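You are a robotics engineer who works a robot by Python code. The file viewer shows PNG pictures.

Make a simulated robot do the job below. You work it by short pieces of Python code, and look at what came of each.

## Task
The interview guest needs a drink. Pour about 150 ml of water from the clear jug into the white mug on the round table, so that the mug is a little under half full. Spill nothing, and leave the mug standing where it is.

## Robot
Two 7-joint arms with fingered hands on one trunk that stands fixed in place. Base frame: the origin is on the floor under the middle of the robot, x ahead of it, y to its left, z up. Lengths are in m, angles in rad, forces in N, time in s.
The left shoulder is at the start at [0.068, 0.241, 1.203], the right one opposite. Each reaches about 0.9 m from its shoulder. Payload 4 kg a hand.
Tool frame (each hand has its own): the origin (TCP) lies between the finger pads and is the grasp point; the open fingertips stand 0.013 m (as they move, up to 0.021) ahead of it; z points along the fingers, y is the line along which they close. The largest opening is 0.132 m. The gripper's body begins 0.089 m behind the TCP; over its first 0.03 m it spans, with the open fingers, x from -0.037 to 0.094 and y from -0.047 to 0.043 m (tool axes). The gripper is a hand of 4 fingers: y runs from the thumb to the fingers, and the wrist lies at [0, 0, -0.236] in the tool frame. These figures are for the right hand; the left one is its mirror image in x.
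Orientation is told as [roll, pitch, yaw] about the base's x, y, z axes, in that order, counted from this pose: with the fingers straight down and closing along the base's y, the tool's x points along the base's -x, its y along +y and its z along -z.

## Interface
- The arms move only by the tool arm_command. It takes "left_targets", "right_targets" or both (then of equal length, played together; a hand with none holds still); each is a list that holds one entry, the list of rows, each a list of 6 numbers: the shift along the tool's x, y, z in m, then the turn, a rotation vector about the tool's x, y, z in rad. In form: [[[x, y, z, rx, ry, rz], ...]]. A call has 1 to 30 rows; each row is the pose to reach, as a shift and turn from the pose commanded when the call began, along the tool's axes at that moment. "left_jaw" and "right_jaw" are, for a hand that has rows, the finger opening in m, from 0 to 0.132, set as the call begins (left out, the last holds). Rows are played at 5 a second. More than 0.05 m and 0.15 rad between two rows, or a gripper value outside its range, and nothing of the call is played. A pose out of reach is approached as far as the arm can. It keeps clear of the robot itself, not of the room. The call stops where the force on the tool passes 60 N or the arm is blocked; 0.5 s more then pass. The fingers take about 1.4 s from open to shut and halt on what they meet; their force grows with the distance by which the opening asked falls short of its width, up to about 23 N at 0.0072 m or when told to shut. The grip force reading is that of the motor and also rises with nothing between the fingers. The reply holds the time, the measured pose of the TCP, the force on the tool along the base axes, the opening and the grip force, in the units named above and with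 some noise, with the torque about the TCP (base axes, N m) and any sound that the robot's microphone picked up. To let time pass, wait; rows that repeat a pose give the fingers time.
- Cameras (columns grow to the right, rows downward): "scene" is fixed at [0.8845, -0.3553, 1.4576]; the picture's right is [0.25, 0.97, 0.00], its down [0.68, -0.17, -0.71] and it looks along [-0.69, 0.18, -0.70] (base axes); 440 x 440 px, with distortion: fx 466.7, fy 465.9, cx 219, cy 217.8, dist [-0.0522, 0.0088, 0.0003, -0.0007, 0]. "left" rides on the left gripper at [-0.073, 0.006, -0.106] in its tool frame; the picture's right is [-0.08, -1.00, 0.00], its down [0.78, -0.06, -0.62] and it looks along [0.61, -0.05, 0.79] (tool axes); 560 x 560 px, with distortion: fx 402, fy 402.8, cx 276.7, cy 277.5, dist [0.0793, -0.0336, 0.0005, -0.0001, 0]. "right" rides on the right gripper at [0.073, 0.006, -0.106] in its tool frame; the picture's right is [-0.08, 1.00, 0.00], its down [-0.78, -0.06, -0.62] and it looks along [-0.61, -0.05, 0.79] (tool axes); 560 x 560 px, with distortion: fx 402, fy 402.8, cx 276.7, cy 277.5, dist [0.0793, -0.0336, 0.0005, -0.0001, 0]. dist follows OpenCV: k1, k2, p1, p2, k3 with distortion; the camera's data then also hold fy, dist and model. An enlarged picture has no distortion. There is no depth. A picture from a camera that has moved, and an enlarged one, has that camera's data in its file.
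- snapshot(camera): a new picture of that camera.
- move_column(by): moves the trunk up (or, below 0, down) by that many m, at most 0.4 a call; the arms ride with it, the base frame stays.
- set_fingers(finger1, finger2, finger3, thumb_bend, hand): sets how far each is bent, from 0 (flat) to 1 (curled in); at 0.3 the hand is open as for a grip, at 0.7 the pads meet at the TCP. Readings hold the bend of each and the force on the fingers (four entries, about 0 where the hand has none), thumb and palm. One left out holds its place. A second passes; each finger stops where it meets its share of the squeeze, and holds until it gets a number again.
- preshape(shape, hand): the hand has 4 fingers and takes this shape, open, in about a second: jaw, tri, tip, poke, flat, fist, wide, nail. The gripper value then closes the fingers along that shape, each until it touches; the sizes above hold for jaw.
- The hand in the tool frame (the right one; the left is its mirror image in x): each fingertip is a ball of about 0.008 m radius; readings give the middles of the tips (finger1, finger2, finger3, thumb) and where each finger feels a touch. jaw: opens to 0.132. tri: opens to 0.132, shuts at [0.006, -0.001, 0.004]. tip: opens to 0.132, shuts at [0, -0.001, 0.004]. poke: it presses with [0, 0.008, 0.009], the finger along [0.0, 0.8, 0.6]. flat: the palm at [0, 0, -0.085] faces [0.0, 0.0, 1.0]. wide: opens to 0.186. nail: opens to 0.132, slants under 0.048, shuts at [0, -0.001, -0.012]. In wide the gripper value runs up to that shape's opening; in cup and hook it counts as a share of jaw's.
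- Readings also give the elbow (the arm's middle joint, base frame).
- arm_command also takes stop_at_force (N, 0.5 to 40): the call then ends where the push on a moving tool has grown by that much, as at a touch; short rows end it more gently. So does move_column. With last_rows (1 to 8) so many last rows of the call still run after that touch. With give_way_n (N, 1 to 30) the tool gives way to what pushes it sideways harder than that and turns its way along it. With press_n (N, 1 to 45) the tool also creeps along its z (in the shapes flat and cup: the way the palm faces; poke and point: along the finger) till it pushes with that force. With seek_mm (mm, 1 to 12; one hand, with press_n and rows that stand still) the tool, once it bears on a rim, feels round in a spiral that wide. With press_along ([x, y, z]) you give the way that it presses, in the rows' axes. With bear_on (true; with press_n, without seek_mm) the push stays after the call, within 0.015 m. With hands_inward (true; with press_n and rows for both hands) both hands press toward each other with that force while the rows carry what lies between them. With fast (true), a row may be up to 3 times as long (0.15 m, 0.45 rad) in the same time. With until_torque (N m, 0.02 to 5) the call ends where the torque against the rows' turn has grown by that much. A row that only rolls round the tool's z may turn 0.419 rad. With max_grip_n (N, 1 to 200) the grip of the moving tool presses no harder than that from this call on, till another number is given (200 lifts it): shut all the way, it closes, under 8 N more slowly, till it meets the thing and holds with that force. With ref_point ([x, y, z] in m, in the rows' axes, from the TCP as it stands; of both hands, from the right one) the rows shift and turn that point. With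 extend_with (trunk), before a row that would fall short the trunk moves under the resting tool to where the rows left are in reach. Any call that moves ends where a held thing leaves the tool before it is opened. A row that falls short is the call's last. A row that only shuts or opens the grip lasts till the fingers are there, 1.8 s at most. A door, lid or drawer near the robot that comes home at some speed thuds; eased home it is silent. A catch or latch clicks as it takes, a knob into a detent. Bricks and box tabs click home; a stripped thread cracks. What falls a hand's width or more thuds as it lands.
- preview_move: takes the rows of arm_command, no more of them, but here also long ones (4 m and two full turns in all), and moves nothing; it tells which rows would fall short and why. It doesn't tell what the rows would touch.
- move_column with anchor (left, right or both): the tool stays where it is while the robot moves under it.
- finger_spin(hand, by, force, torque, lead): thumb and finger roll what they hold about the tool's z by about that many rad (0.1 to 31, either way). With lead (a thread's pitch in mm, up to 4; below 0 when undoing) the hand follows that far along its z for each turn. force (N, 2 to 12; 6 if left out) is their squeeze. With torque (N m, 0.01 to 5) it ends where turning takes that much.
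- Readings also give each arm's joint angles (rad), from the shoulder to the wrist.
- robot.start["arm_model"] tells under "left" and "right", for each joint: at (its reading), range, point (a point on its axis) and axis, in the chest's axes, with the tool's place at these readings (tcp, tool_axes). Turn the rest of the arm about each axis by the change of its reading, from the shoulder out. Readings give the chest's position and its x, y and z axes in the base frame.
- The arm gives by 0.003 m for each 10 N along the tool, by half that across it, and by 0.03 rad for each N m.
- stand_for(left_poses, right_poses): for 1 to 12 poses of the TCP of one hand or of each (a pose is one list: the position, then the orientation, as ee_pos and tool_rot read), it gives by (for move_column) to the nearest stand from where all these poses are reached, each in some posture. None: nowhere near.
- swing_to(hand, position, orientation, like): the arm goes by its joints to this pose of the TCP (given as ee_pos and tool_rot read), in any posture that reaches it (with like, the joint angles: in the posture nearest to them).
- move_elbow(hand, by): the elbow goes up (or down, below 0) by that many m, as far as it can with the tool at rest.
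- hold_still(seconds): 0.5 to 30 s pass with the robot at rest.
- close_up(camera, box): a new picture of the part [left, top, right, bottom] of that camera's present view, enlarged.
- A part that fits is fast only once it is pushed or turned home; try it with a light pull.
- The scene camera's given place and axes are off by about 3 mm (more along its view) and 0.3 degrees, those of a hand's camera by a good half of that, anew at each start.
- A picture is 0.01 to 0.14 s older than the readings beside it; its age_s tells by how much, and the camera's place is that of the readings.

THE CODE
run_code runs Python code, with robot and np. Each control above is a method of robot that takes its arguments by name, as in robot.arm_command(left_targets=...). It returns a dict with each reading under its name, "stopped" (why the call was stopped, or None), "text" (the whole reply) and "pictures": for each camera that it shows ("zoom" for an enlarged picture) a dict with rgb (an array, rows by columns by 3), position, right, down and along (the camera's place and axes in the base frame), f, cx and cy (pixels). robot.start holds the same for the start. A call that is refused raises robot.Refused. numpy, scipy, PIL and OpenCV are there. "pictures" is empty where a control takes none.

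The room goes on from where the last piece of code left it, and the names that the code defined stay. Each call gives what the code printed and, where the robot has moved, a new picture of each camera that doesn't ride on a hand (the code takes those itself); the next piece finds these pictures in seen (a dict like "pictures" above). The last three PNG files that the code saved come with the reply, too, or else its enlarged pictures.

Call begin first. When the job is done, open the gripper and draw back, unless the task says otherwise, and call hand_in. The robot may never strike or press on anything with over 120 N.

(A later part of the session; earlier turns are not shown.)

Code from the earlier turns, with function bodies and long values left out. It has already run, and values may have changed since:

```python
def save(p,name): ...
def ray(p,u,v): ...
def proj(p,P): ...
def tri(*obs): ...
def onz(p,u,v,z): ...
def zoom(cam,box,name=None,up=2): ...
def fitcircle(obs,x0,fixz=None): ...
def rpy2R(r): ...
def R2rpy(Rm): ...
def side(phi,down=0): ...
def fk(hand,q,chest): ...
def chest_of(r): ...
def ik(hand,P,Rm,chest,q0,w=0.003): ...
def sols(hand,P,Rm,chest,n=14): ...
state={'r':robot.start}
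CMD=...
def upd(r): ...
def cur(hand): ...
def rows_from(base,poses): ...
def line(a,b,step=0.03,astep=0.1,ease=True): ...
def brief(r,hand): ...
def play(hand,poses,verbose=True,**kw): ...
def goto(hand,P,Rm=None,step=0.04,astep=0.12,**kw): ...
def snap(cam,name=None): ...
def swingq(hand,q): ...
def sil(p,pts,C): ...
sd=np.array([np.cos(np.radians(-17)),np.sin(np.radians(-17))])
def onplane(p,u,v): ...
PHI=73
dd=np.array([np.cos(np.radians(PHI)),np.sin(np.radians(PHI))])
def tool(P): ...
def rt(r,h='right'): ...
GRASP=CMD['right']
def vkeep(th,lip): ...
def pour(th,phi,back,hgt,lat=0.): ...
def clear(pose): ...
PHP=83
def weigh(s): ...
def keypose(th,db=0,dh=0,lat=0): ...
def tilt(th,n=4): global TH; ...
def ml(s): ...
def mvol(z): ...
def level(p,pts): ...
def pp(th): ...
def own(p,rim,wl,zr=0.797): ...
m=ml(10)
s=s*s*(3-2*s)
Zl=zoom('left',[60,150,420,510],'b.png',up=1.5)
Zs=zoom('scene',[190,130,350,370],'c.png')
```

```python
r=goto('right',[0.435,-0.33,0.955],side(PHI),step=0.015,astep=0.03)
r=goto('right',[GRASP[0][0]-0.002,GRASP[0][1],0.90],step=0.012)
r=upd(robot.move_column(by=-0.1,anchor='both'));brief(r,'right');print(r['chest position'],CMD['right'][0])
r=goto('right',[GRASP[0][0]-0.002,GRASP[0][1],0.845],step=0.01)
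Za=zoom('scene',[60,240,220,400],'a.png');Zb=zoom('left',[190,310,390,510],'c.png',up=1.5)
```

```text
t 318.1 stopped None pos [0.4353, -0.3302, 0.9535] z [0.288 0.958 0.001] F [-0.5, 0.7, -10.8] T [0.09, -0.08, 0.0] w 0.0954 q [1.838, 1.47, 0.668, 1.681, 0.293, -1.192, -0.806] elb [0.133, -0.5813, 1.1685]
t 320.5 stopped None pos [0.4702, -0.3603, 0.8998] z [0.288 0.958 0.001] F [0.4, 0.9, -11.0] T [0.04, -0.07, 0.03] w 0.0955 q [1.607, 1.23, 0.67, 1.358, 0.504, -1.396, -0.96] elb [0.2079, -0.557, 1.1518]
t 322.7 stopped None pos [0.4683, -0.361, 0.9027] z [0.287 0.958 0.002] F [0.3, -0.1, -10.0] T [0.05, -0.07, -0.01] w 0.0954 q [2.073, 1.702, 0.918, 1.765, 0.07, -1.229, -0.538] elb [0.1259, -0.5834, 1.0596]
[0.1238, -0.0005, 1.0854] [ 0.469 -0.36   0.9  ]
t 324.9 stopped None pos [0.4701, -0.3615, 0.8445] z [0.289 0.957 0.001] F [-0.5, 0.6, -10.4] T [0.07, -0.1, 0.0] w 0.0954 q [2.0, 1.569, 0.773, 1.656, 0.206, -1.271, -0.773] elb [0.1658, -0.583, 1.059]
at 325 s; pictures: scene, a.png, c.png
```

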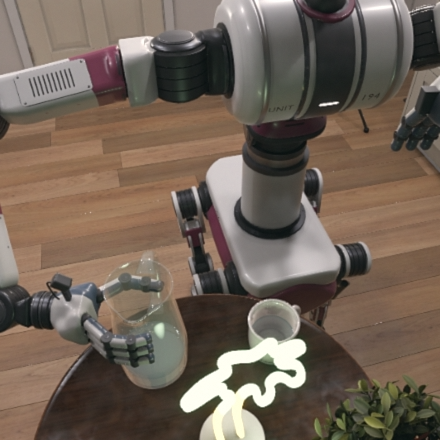

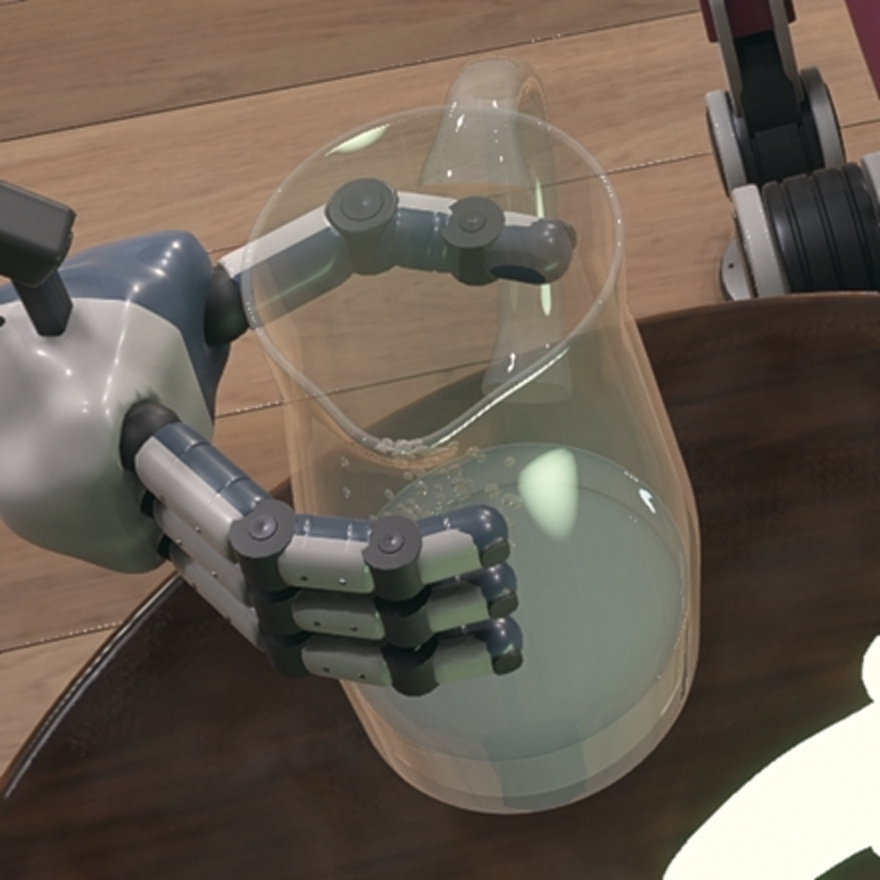

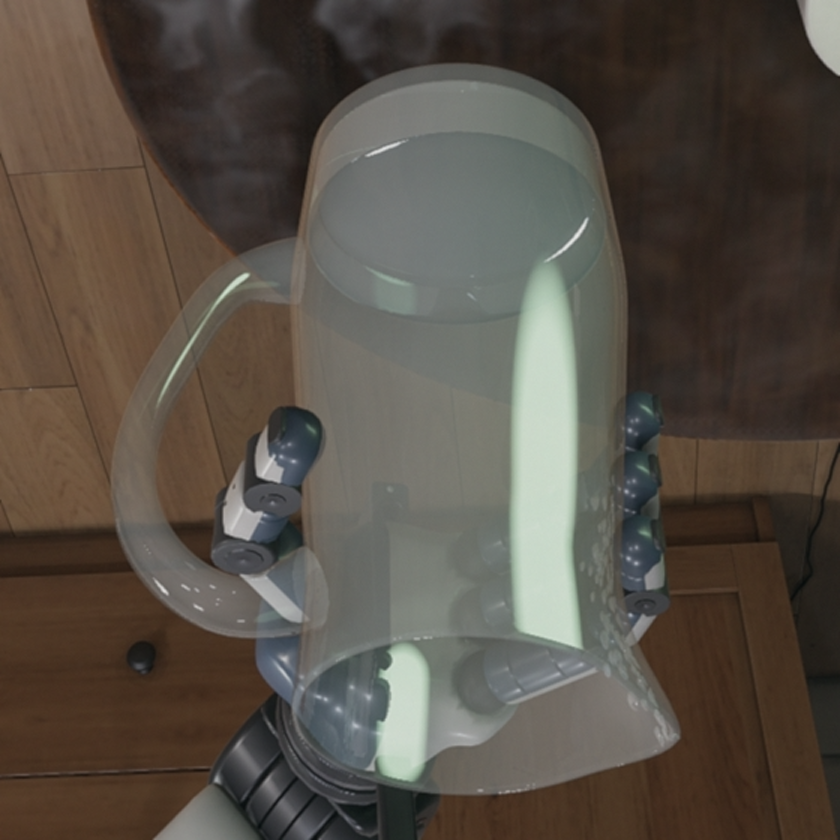

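```python
p0,Rm0=CMD['right']
ps=[(p0-np.array([0,0,0.001*i]),Rm0) for i in range(1,19)]
r=upd(robot.arm_command(right_targets=[rows_from(CMD['right'],ps)],stop_at_force=8));brief(r,'right')
CMD['right']=(cur('right')[0],Rm0)
print(weigh(1.5));rt(state['r'])
```

```text
t 328.1 stopped stopped in row 13 (right hand): the force on the tool changed by as much as was asked; the commanded pose now lies on the row's line, as far along as the tool got pos [0.4707, -0.36, 0.8357] z [ 0.288  0.958 -0.002] F [1.6, -0.2, -6.7] T [0.04, -0.06, 0.04] w 0.0954 q [1.983, 1.543, 0.754, 1.639, 0.23, -1.276, -0.81] elb [0.1717, -0.5844, 1.0571]
([0.69, -0.18, -7.71], [-0.01, -0.03, -0.02])
t: 329.6
right_ee_pos: [0.4706, -0.3601, 0.8358]
right_tool_rot: [-1.182, 1.571, -3.045]
right_contact_force: [0.3, -1.1, -8.9]
right_mean force: [0.69, -0.18, -7.71]
right_torque: [-0.01, -0.03, -0.02]
right_gripper_width: 0.0954
right_gripper_force: 22.6
right_shape: jaw
right_bend: [0.42, 0.4, 0.38, 0.42]
right_finger forces: [7.5, 7.4, 8.2, 0.0, 22.3, 0.0]
right_fingertips: [[0.0236, 0.0548, 0.0055], [0.0, 0.0565, 0.0051], [-0.0227, 0.0614, 0.0049], [-0.0008, -0.0529, 0.0043]]
right_touch: [[0.0219, 0.0499, 0.003], [-0.0008, 0.0536, 0.0021], [-0.0238, 0.0565, -0.0028], [-0.0006, -0.0485, -0.0074]]
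right_joint angles: [1.983, 1.541, 0.754, 1.639, 0.232, -1.278, -0.812]
right_elbow: [0.1751, -0.5832, 1.0581]
trunk travel left (down, up): [-0.097, 0.254]
at 330 s; pictures: scene
```

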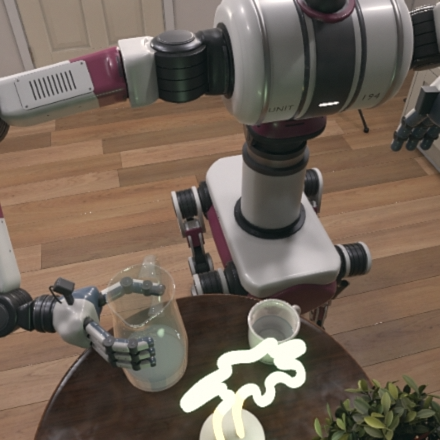

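```python
for i in range(7):
    p0,Rm0=CMD['right']
    r=play('right',[(p0-np.array([0,0,0.001]),Rm0)]*2,verbose=False)
    f,t=weigh(1);print(cur('right')[0],f,t)
    if f[2]>-1.5: break
if f[2]>-3:
    r=play('right',[CMD['right']]*5,right_jaw=0.0,max_grip_n=8);print(r['right_finger forces'])
    r=play('right',[CMD['right']]*5,right_jaw=0.0,max_grip_n=3);print(r['right_finger forces'])
Za=zoom('scene',[60,240,220,400],'a.png')
```

```text
[ 0.469 -0.361  0.835] [1.77, 0.22, -4.97] [0.01, -0.12, 0.01]
[ 0.47  -0.361  0.836] [2.94, 0.42, -1.49] [0.0, -0.05, 0.03]
t 334.0 stopped None pos [0.4704, -0.3608, 0.8358] z [ 0.287  0.958 -0.001] F [2.8, 0.1, -1.7] T [-0.03, -0.04, 0.04] w 0.0966 q [1.981, 1.541, 0.754, 1.637, 0.232, -1.279, -0.815] elb [0.1763, -0.5875, 1.0579]
[2.9, 3.4, 3.7, 0.0, 7.2, 0.1]
t 335.1 stopped None pos [0.4705, -0.3608, 0.8361] z [0.287 0.958 0.001] F [3.7, 0.0, -0.4] T [-0.04, -0.11, 0.05] w 0.0971 q [1.981, 1.541, 0.754, 1.637, 0.234, -1.279, -0.815] elb [0.1763, -0.5875, 1.0579]
[1.8, 2.2, 2.0, 0.1, 2.4, 0.0]
at 335 s; pictures: scene, a.png
```

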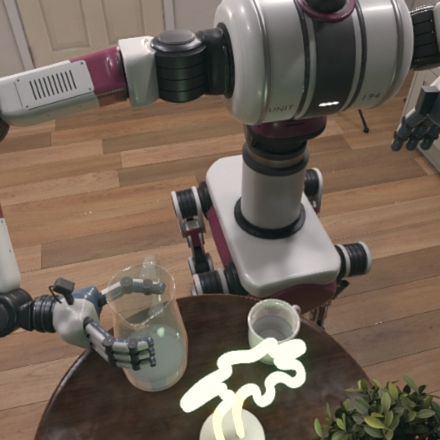

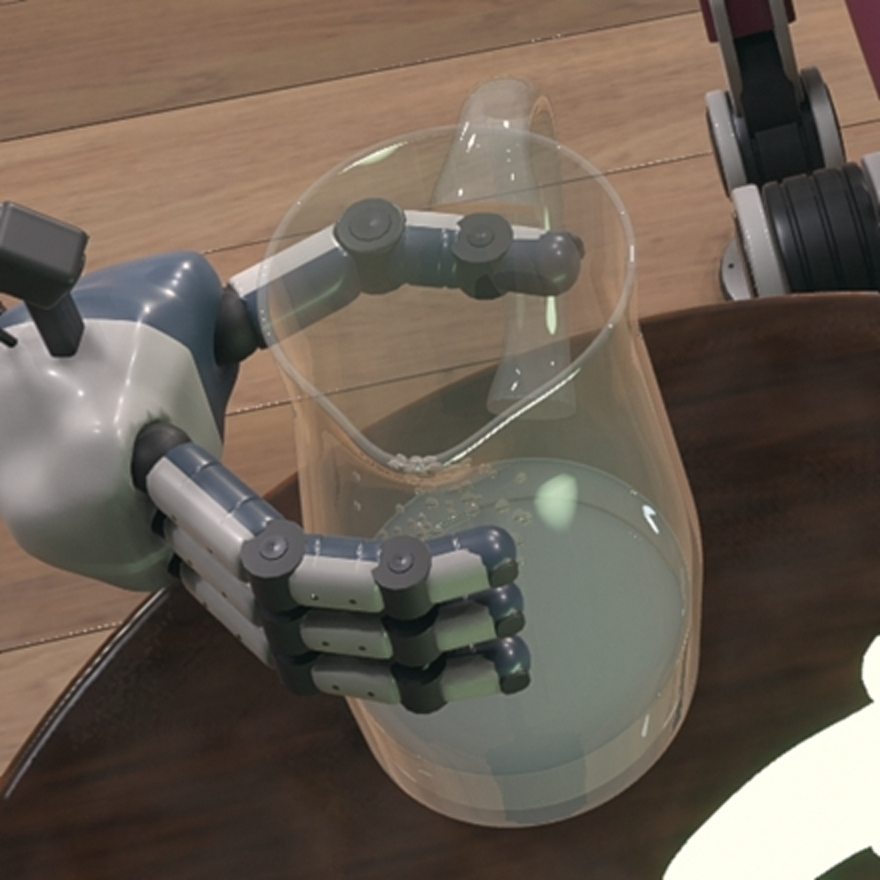

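```python
for i in range(5):
    p0,Rm0=CMD['right']
    r=play('right',[(p0+np.r_[sd*0.0013,0],Rm0)]*2,verbose=False)
    f,t=weigh(1);print(cur('right')[0],f,t,state['r']['right_finger forces'])
    if f[0]<1.0: break
r=play('right',[CMD['right']]*5,right_jaw=0.112);print(r['right_finger forces'])
r=play('right',[CMD['right']]*5,right_jaw=0.130);print(r['right_finger forces'])
Za=zoom('scene',[60,240,220,400],'a.png');Zb=zoom('left',[190,310,390,510],'c.png',up=1.5)
```

```text
[ 0.47  -0.359  0.835] [2.59, 0.05, -1.83] [0.01, -0.03, 0.04] [1.6, 1.9, 1.5, 0.0, 2.5, 0.0]
[ 0.471 -0.361  0.835] [2.51, 0.46, -1.39] [-0.01, 0.03, 0.03] [1.6, 1.9, 1.5, 0.1, 2.7, 0.1]
[ 0.473 -0.36   0.836] [1.71, 0.91, -3.14] [0.01, 0.06, 0.05] [1.6, 1.3, 1.2, 0.1, 2.8, 0.0]
[ 0.475 -0.36   0.836] [0.24, 1.74, -2.26] [0.02, 0.01, -0.01] [1.4, 1.3, 0.8, 0.1, 3.6, 0.1]
t 343.9 stopped None pos [0.4752, -0.3603, 0.8363] z [ 0.287  0.958 -0.002] F [-0.3, 0.0, -0.8] T [-0.03, 0.0, 0.02] w 0.109 q [1.983, 1.527, 0.752, 1.625, 0.243, -1.281, -0.812] elb [0.177, -0.5811, 1.0579]
[0.0, 0.0, 0.0, 0.0, 0.1, 0.0]
t 345.7 stopped None pos [0.4752, -0.3603, 0.8363] z [ 0.289  0.957 -0.002] F [0.2, -0.1, -0.2] T [0.01, 0.01, 0.0] w 0.1304 q [1.983, 1.527, 0.752, 1.625, 0.243, -1.281, -0.812] elb [0.177, -0.5811, 1.0579]
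[0.1, 0.0, 0.1, 0.1, 0.1, 0.0]
at 346 s; pictures: scene, a.png, c.png
```

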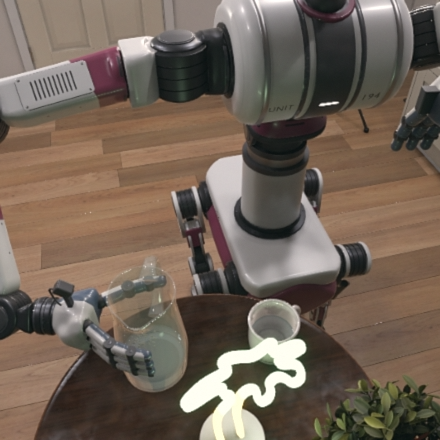

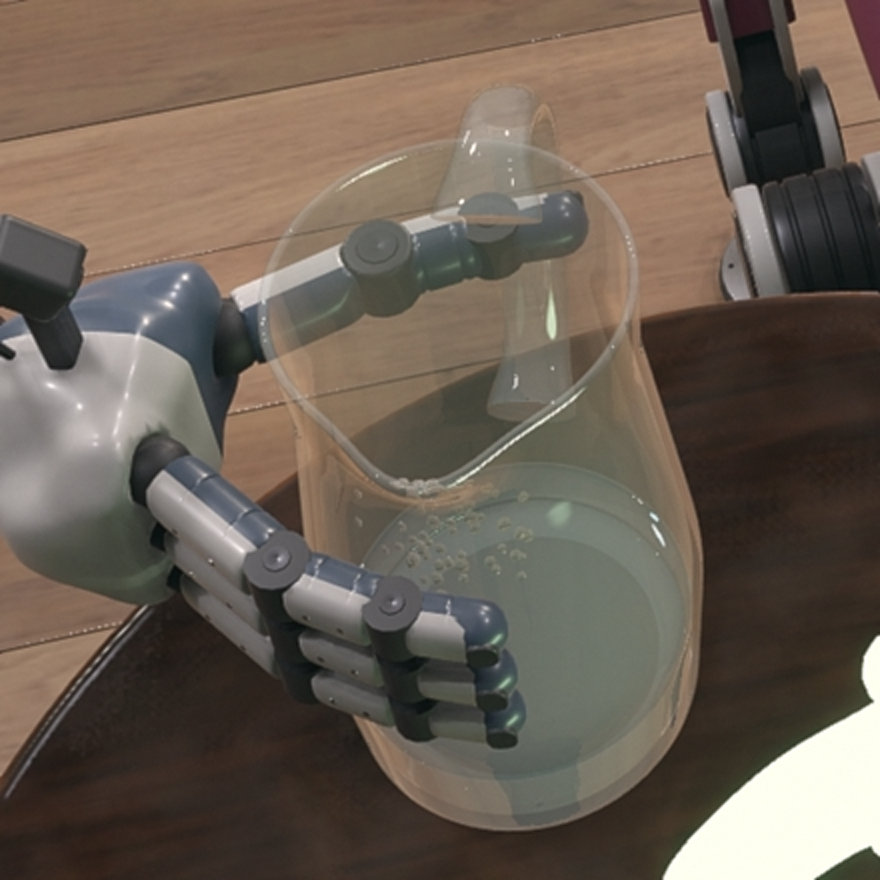

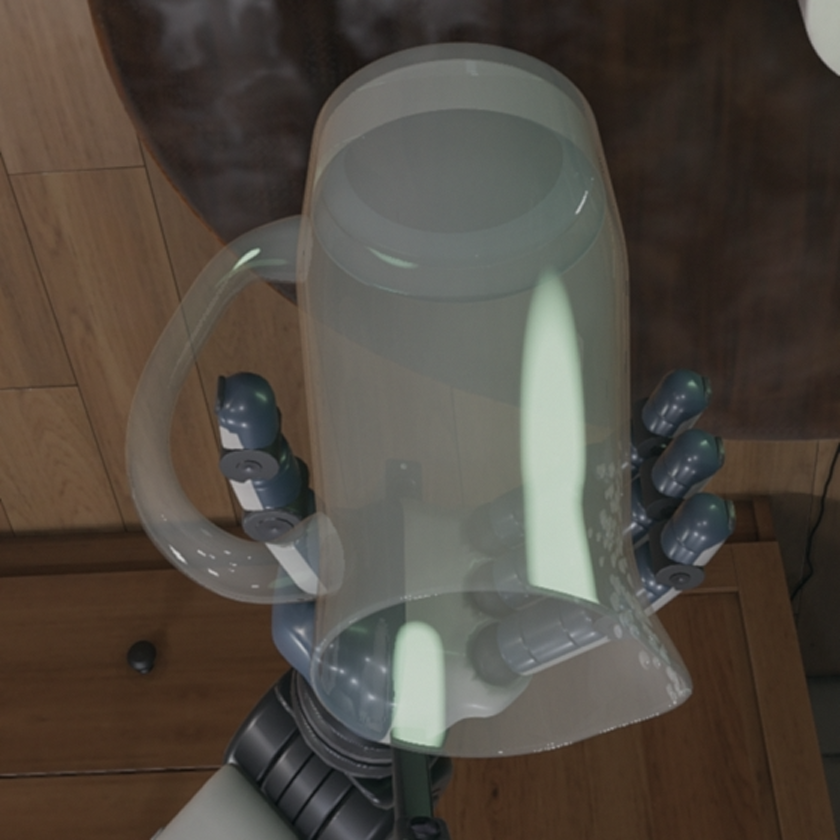

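```python
p0=CMD['right'][0]
r=goto('right',p0-np.r_[dd*0.06,0],step=0.01,stop_at_force=3,right_jaw=0.132)
if not r['stopped']:
    r=goto('right',p0-np.r_[dd*0.13,0]+[-0.01,0,0.01],step=0.02)
    r=goto('right',[0.41,-0.52,1.0],step=0.03)
r=upd(robot.hold_still(seconds=1))
Zs=zoom('scene',[90,230,330,440],'a.png');Zl=zoom('left',[180,150,420,390],'b.png',up=1.5);Zl2=zoom('left',[255,215,365,325],None,up=1.5)
P16=snap('right','c.png')
```

```text
t 348.8 stopped None pos [0.4567, -0.4192, 0.835] z [ 0.289  0.957 -0.003] F [-0.3, -0.1, 0.7] T [0.04, 0.0, 0.02] w 0.1318 q [1.977, 1.552, 0.735, 1.456, 0.222, -1.466, -0.792] elb [0.1685, -0.5851, 1.0558]
t 350.5 stopped None pos [0.4242, -0.4874, 0.8444] z [ 0.288  0.958 -0.002] F [0.4, 0.8, 0.6] T [-0.02, -0.02, 0.03] w 0.1318 q [1.979, 1.59, 0.723, 1.264, 0.195, -1.681, -0.763] elb [0.1568, -0.5839, 1.0574]
t 352.6 stopped None pos [0.4077, -0.5202, 1.0007] z [ 0.287  0.958 -0.003] F [0.1, 0.5, 0.9] T [0.04, 0.02, 0.02] w 0.1318 q [2.136, 1.861, 1.222, 1.379, -0.058, -1.747, -0.166] elb [0.074, -0.5761, 1.0567]
at 354 s; pictures: scene, a.png, b.png, c.png
```

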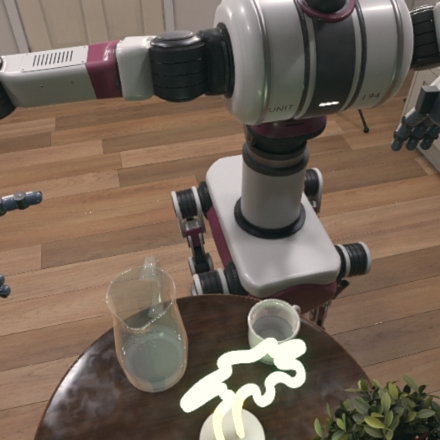

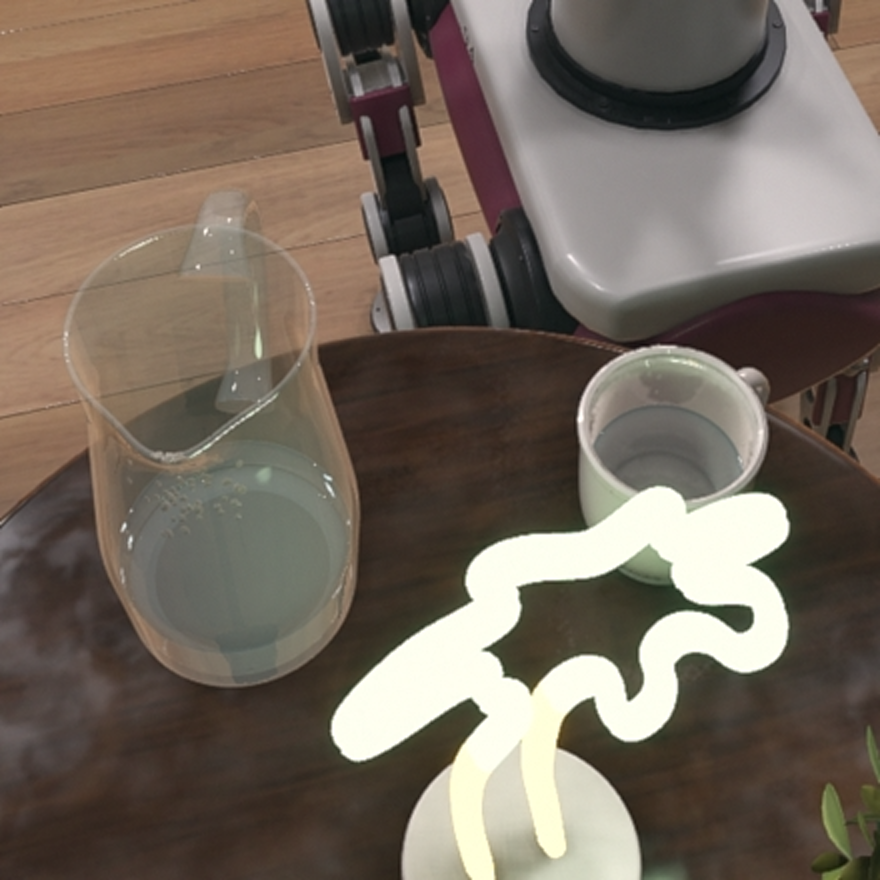

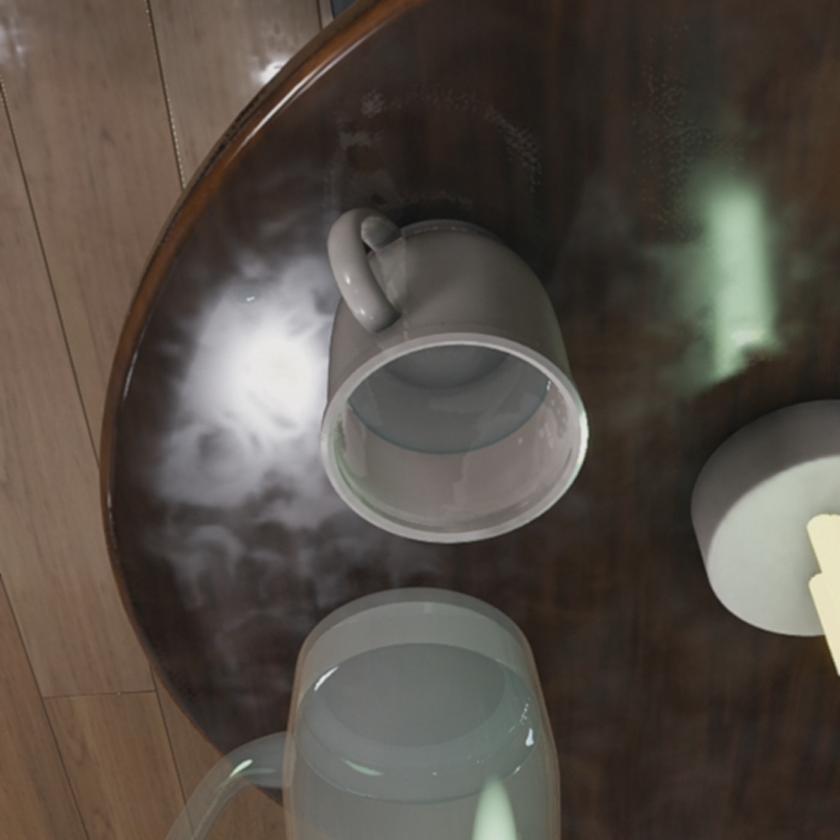

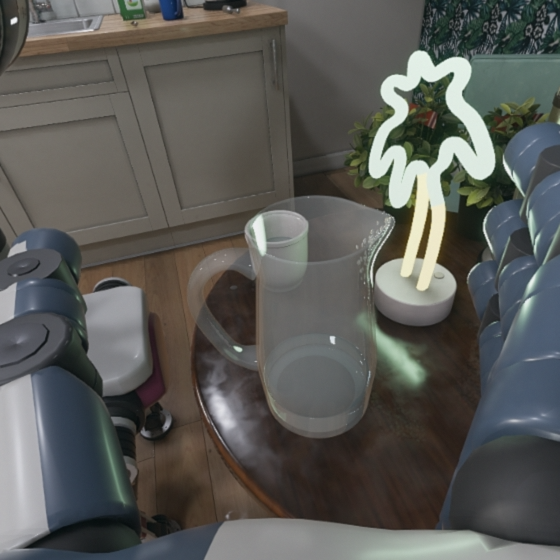

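Request:
hand_in()

```text
Handed in.
```

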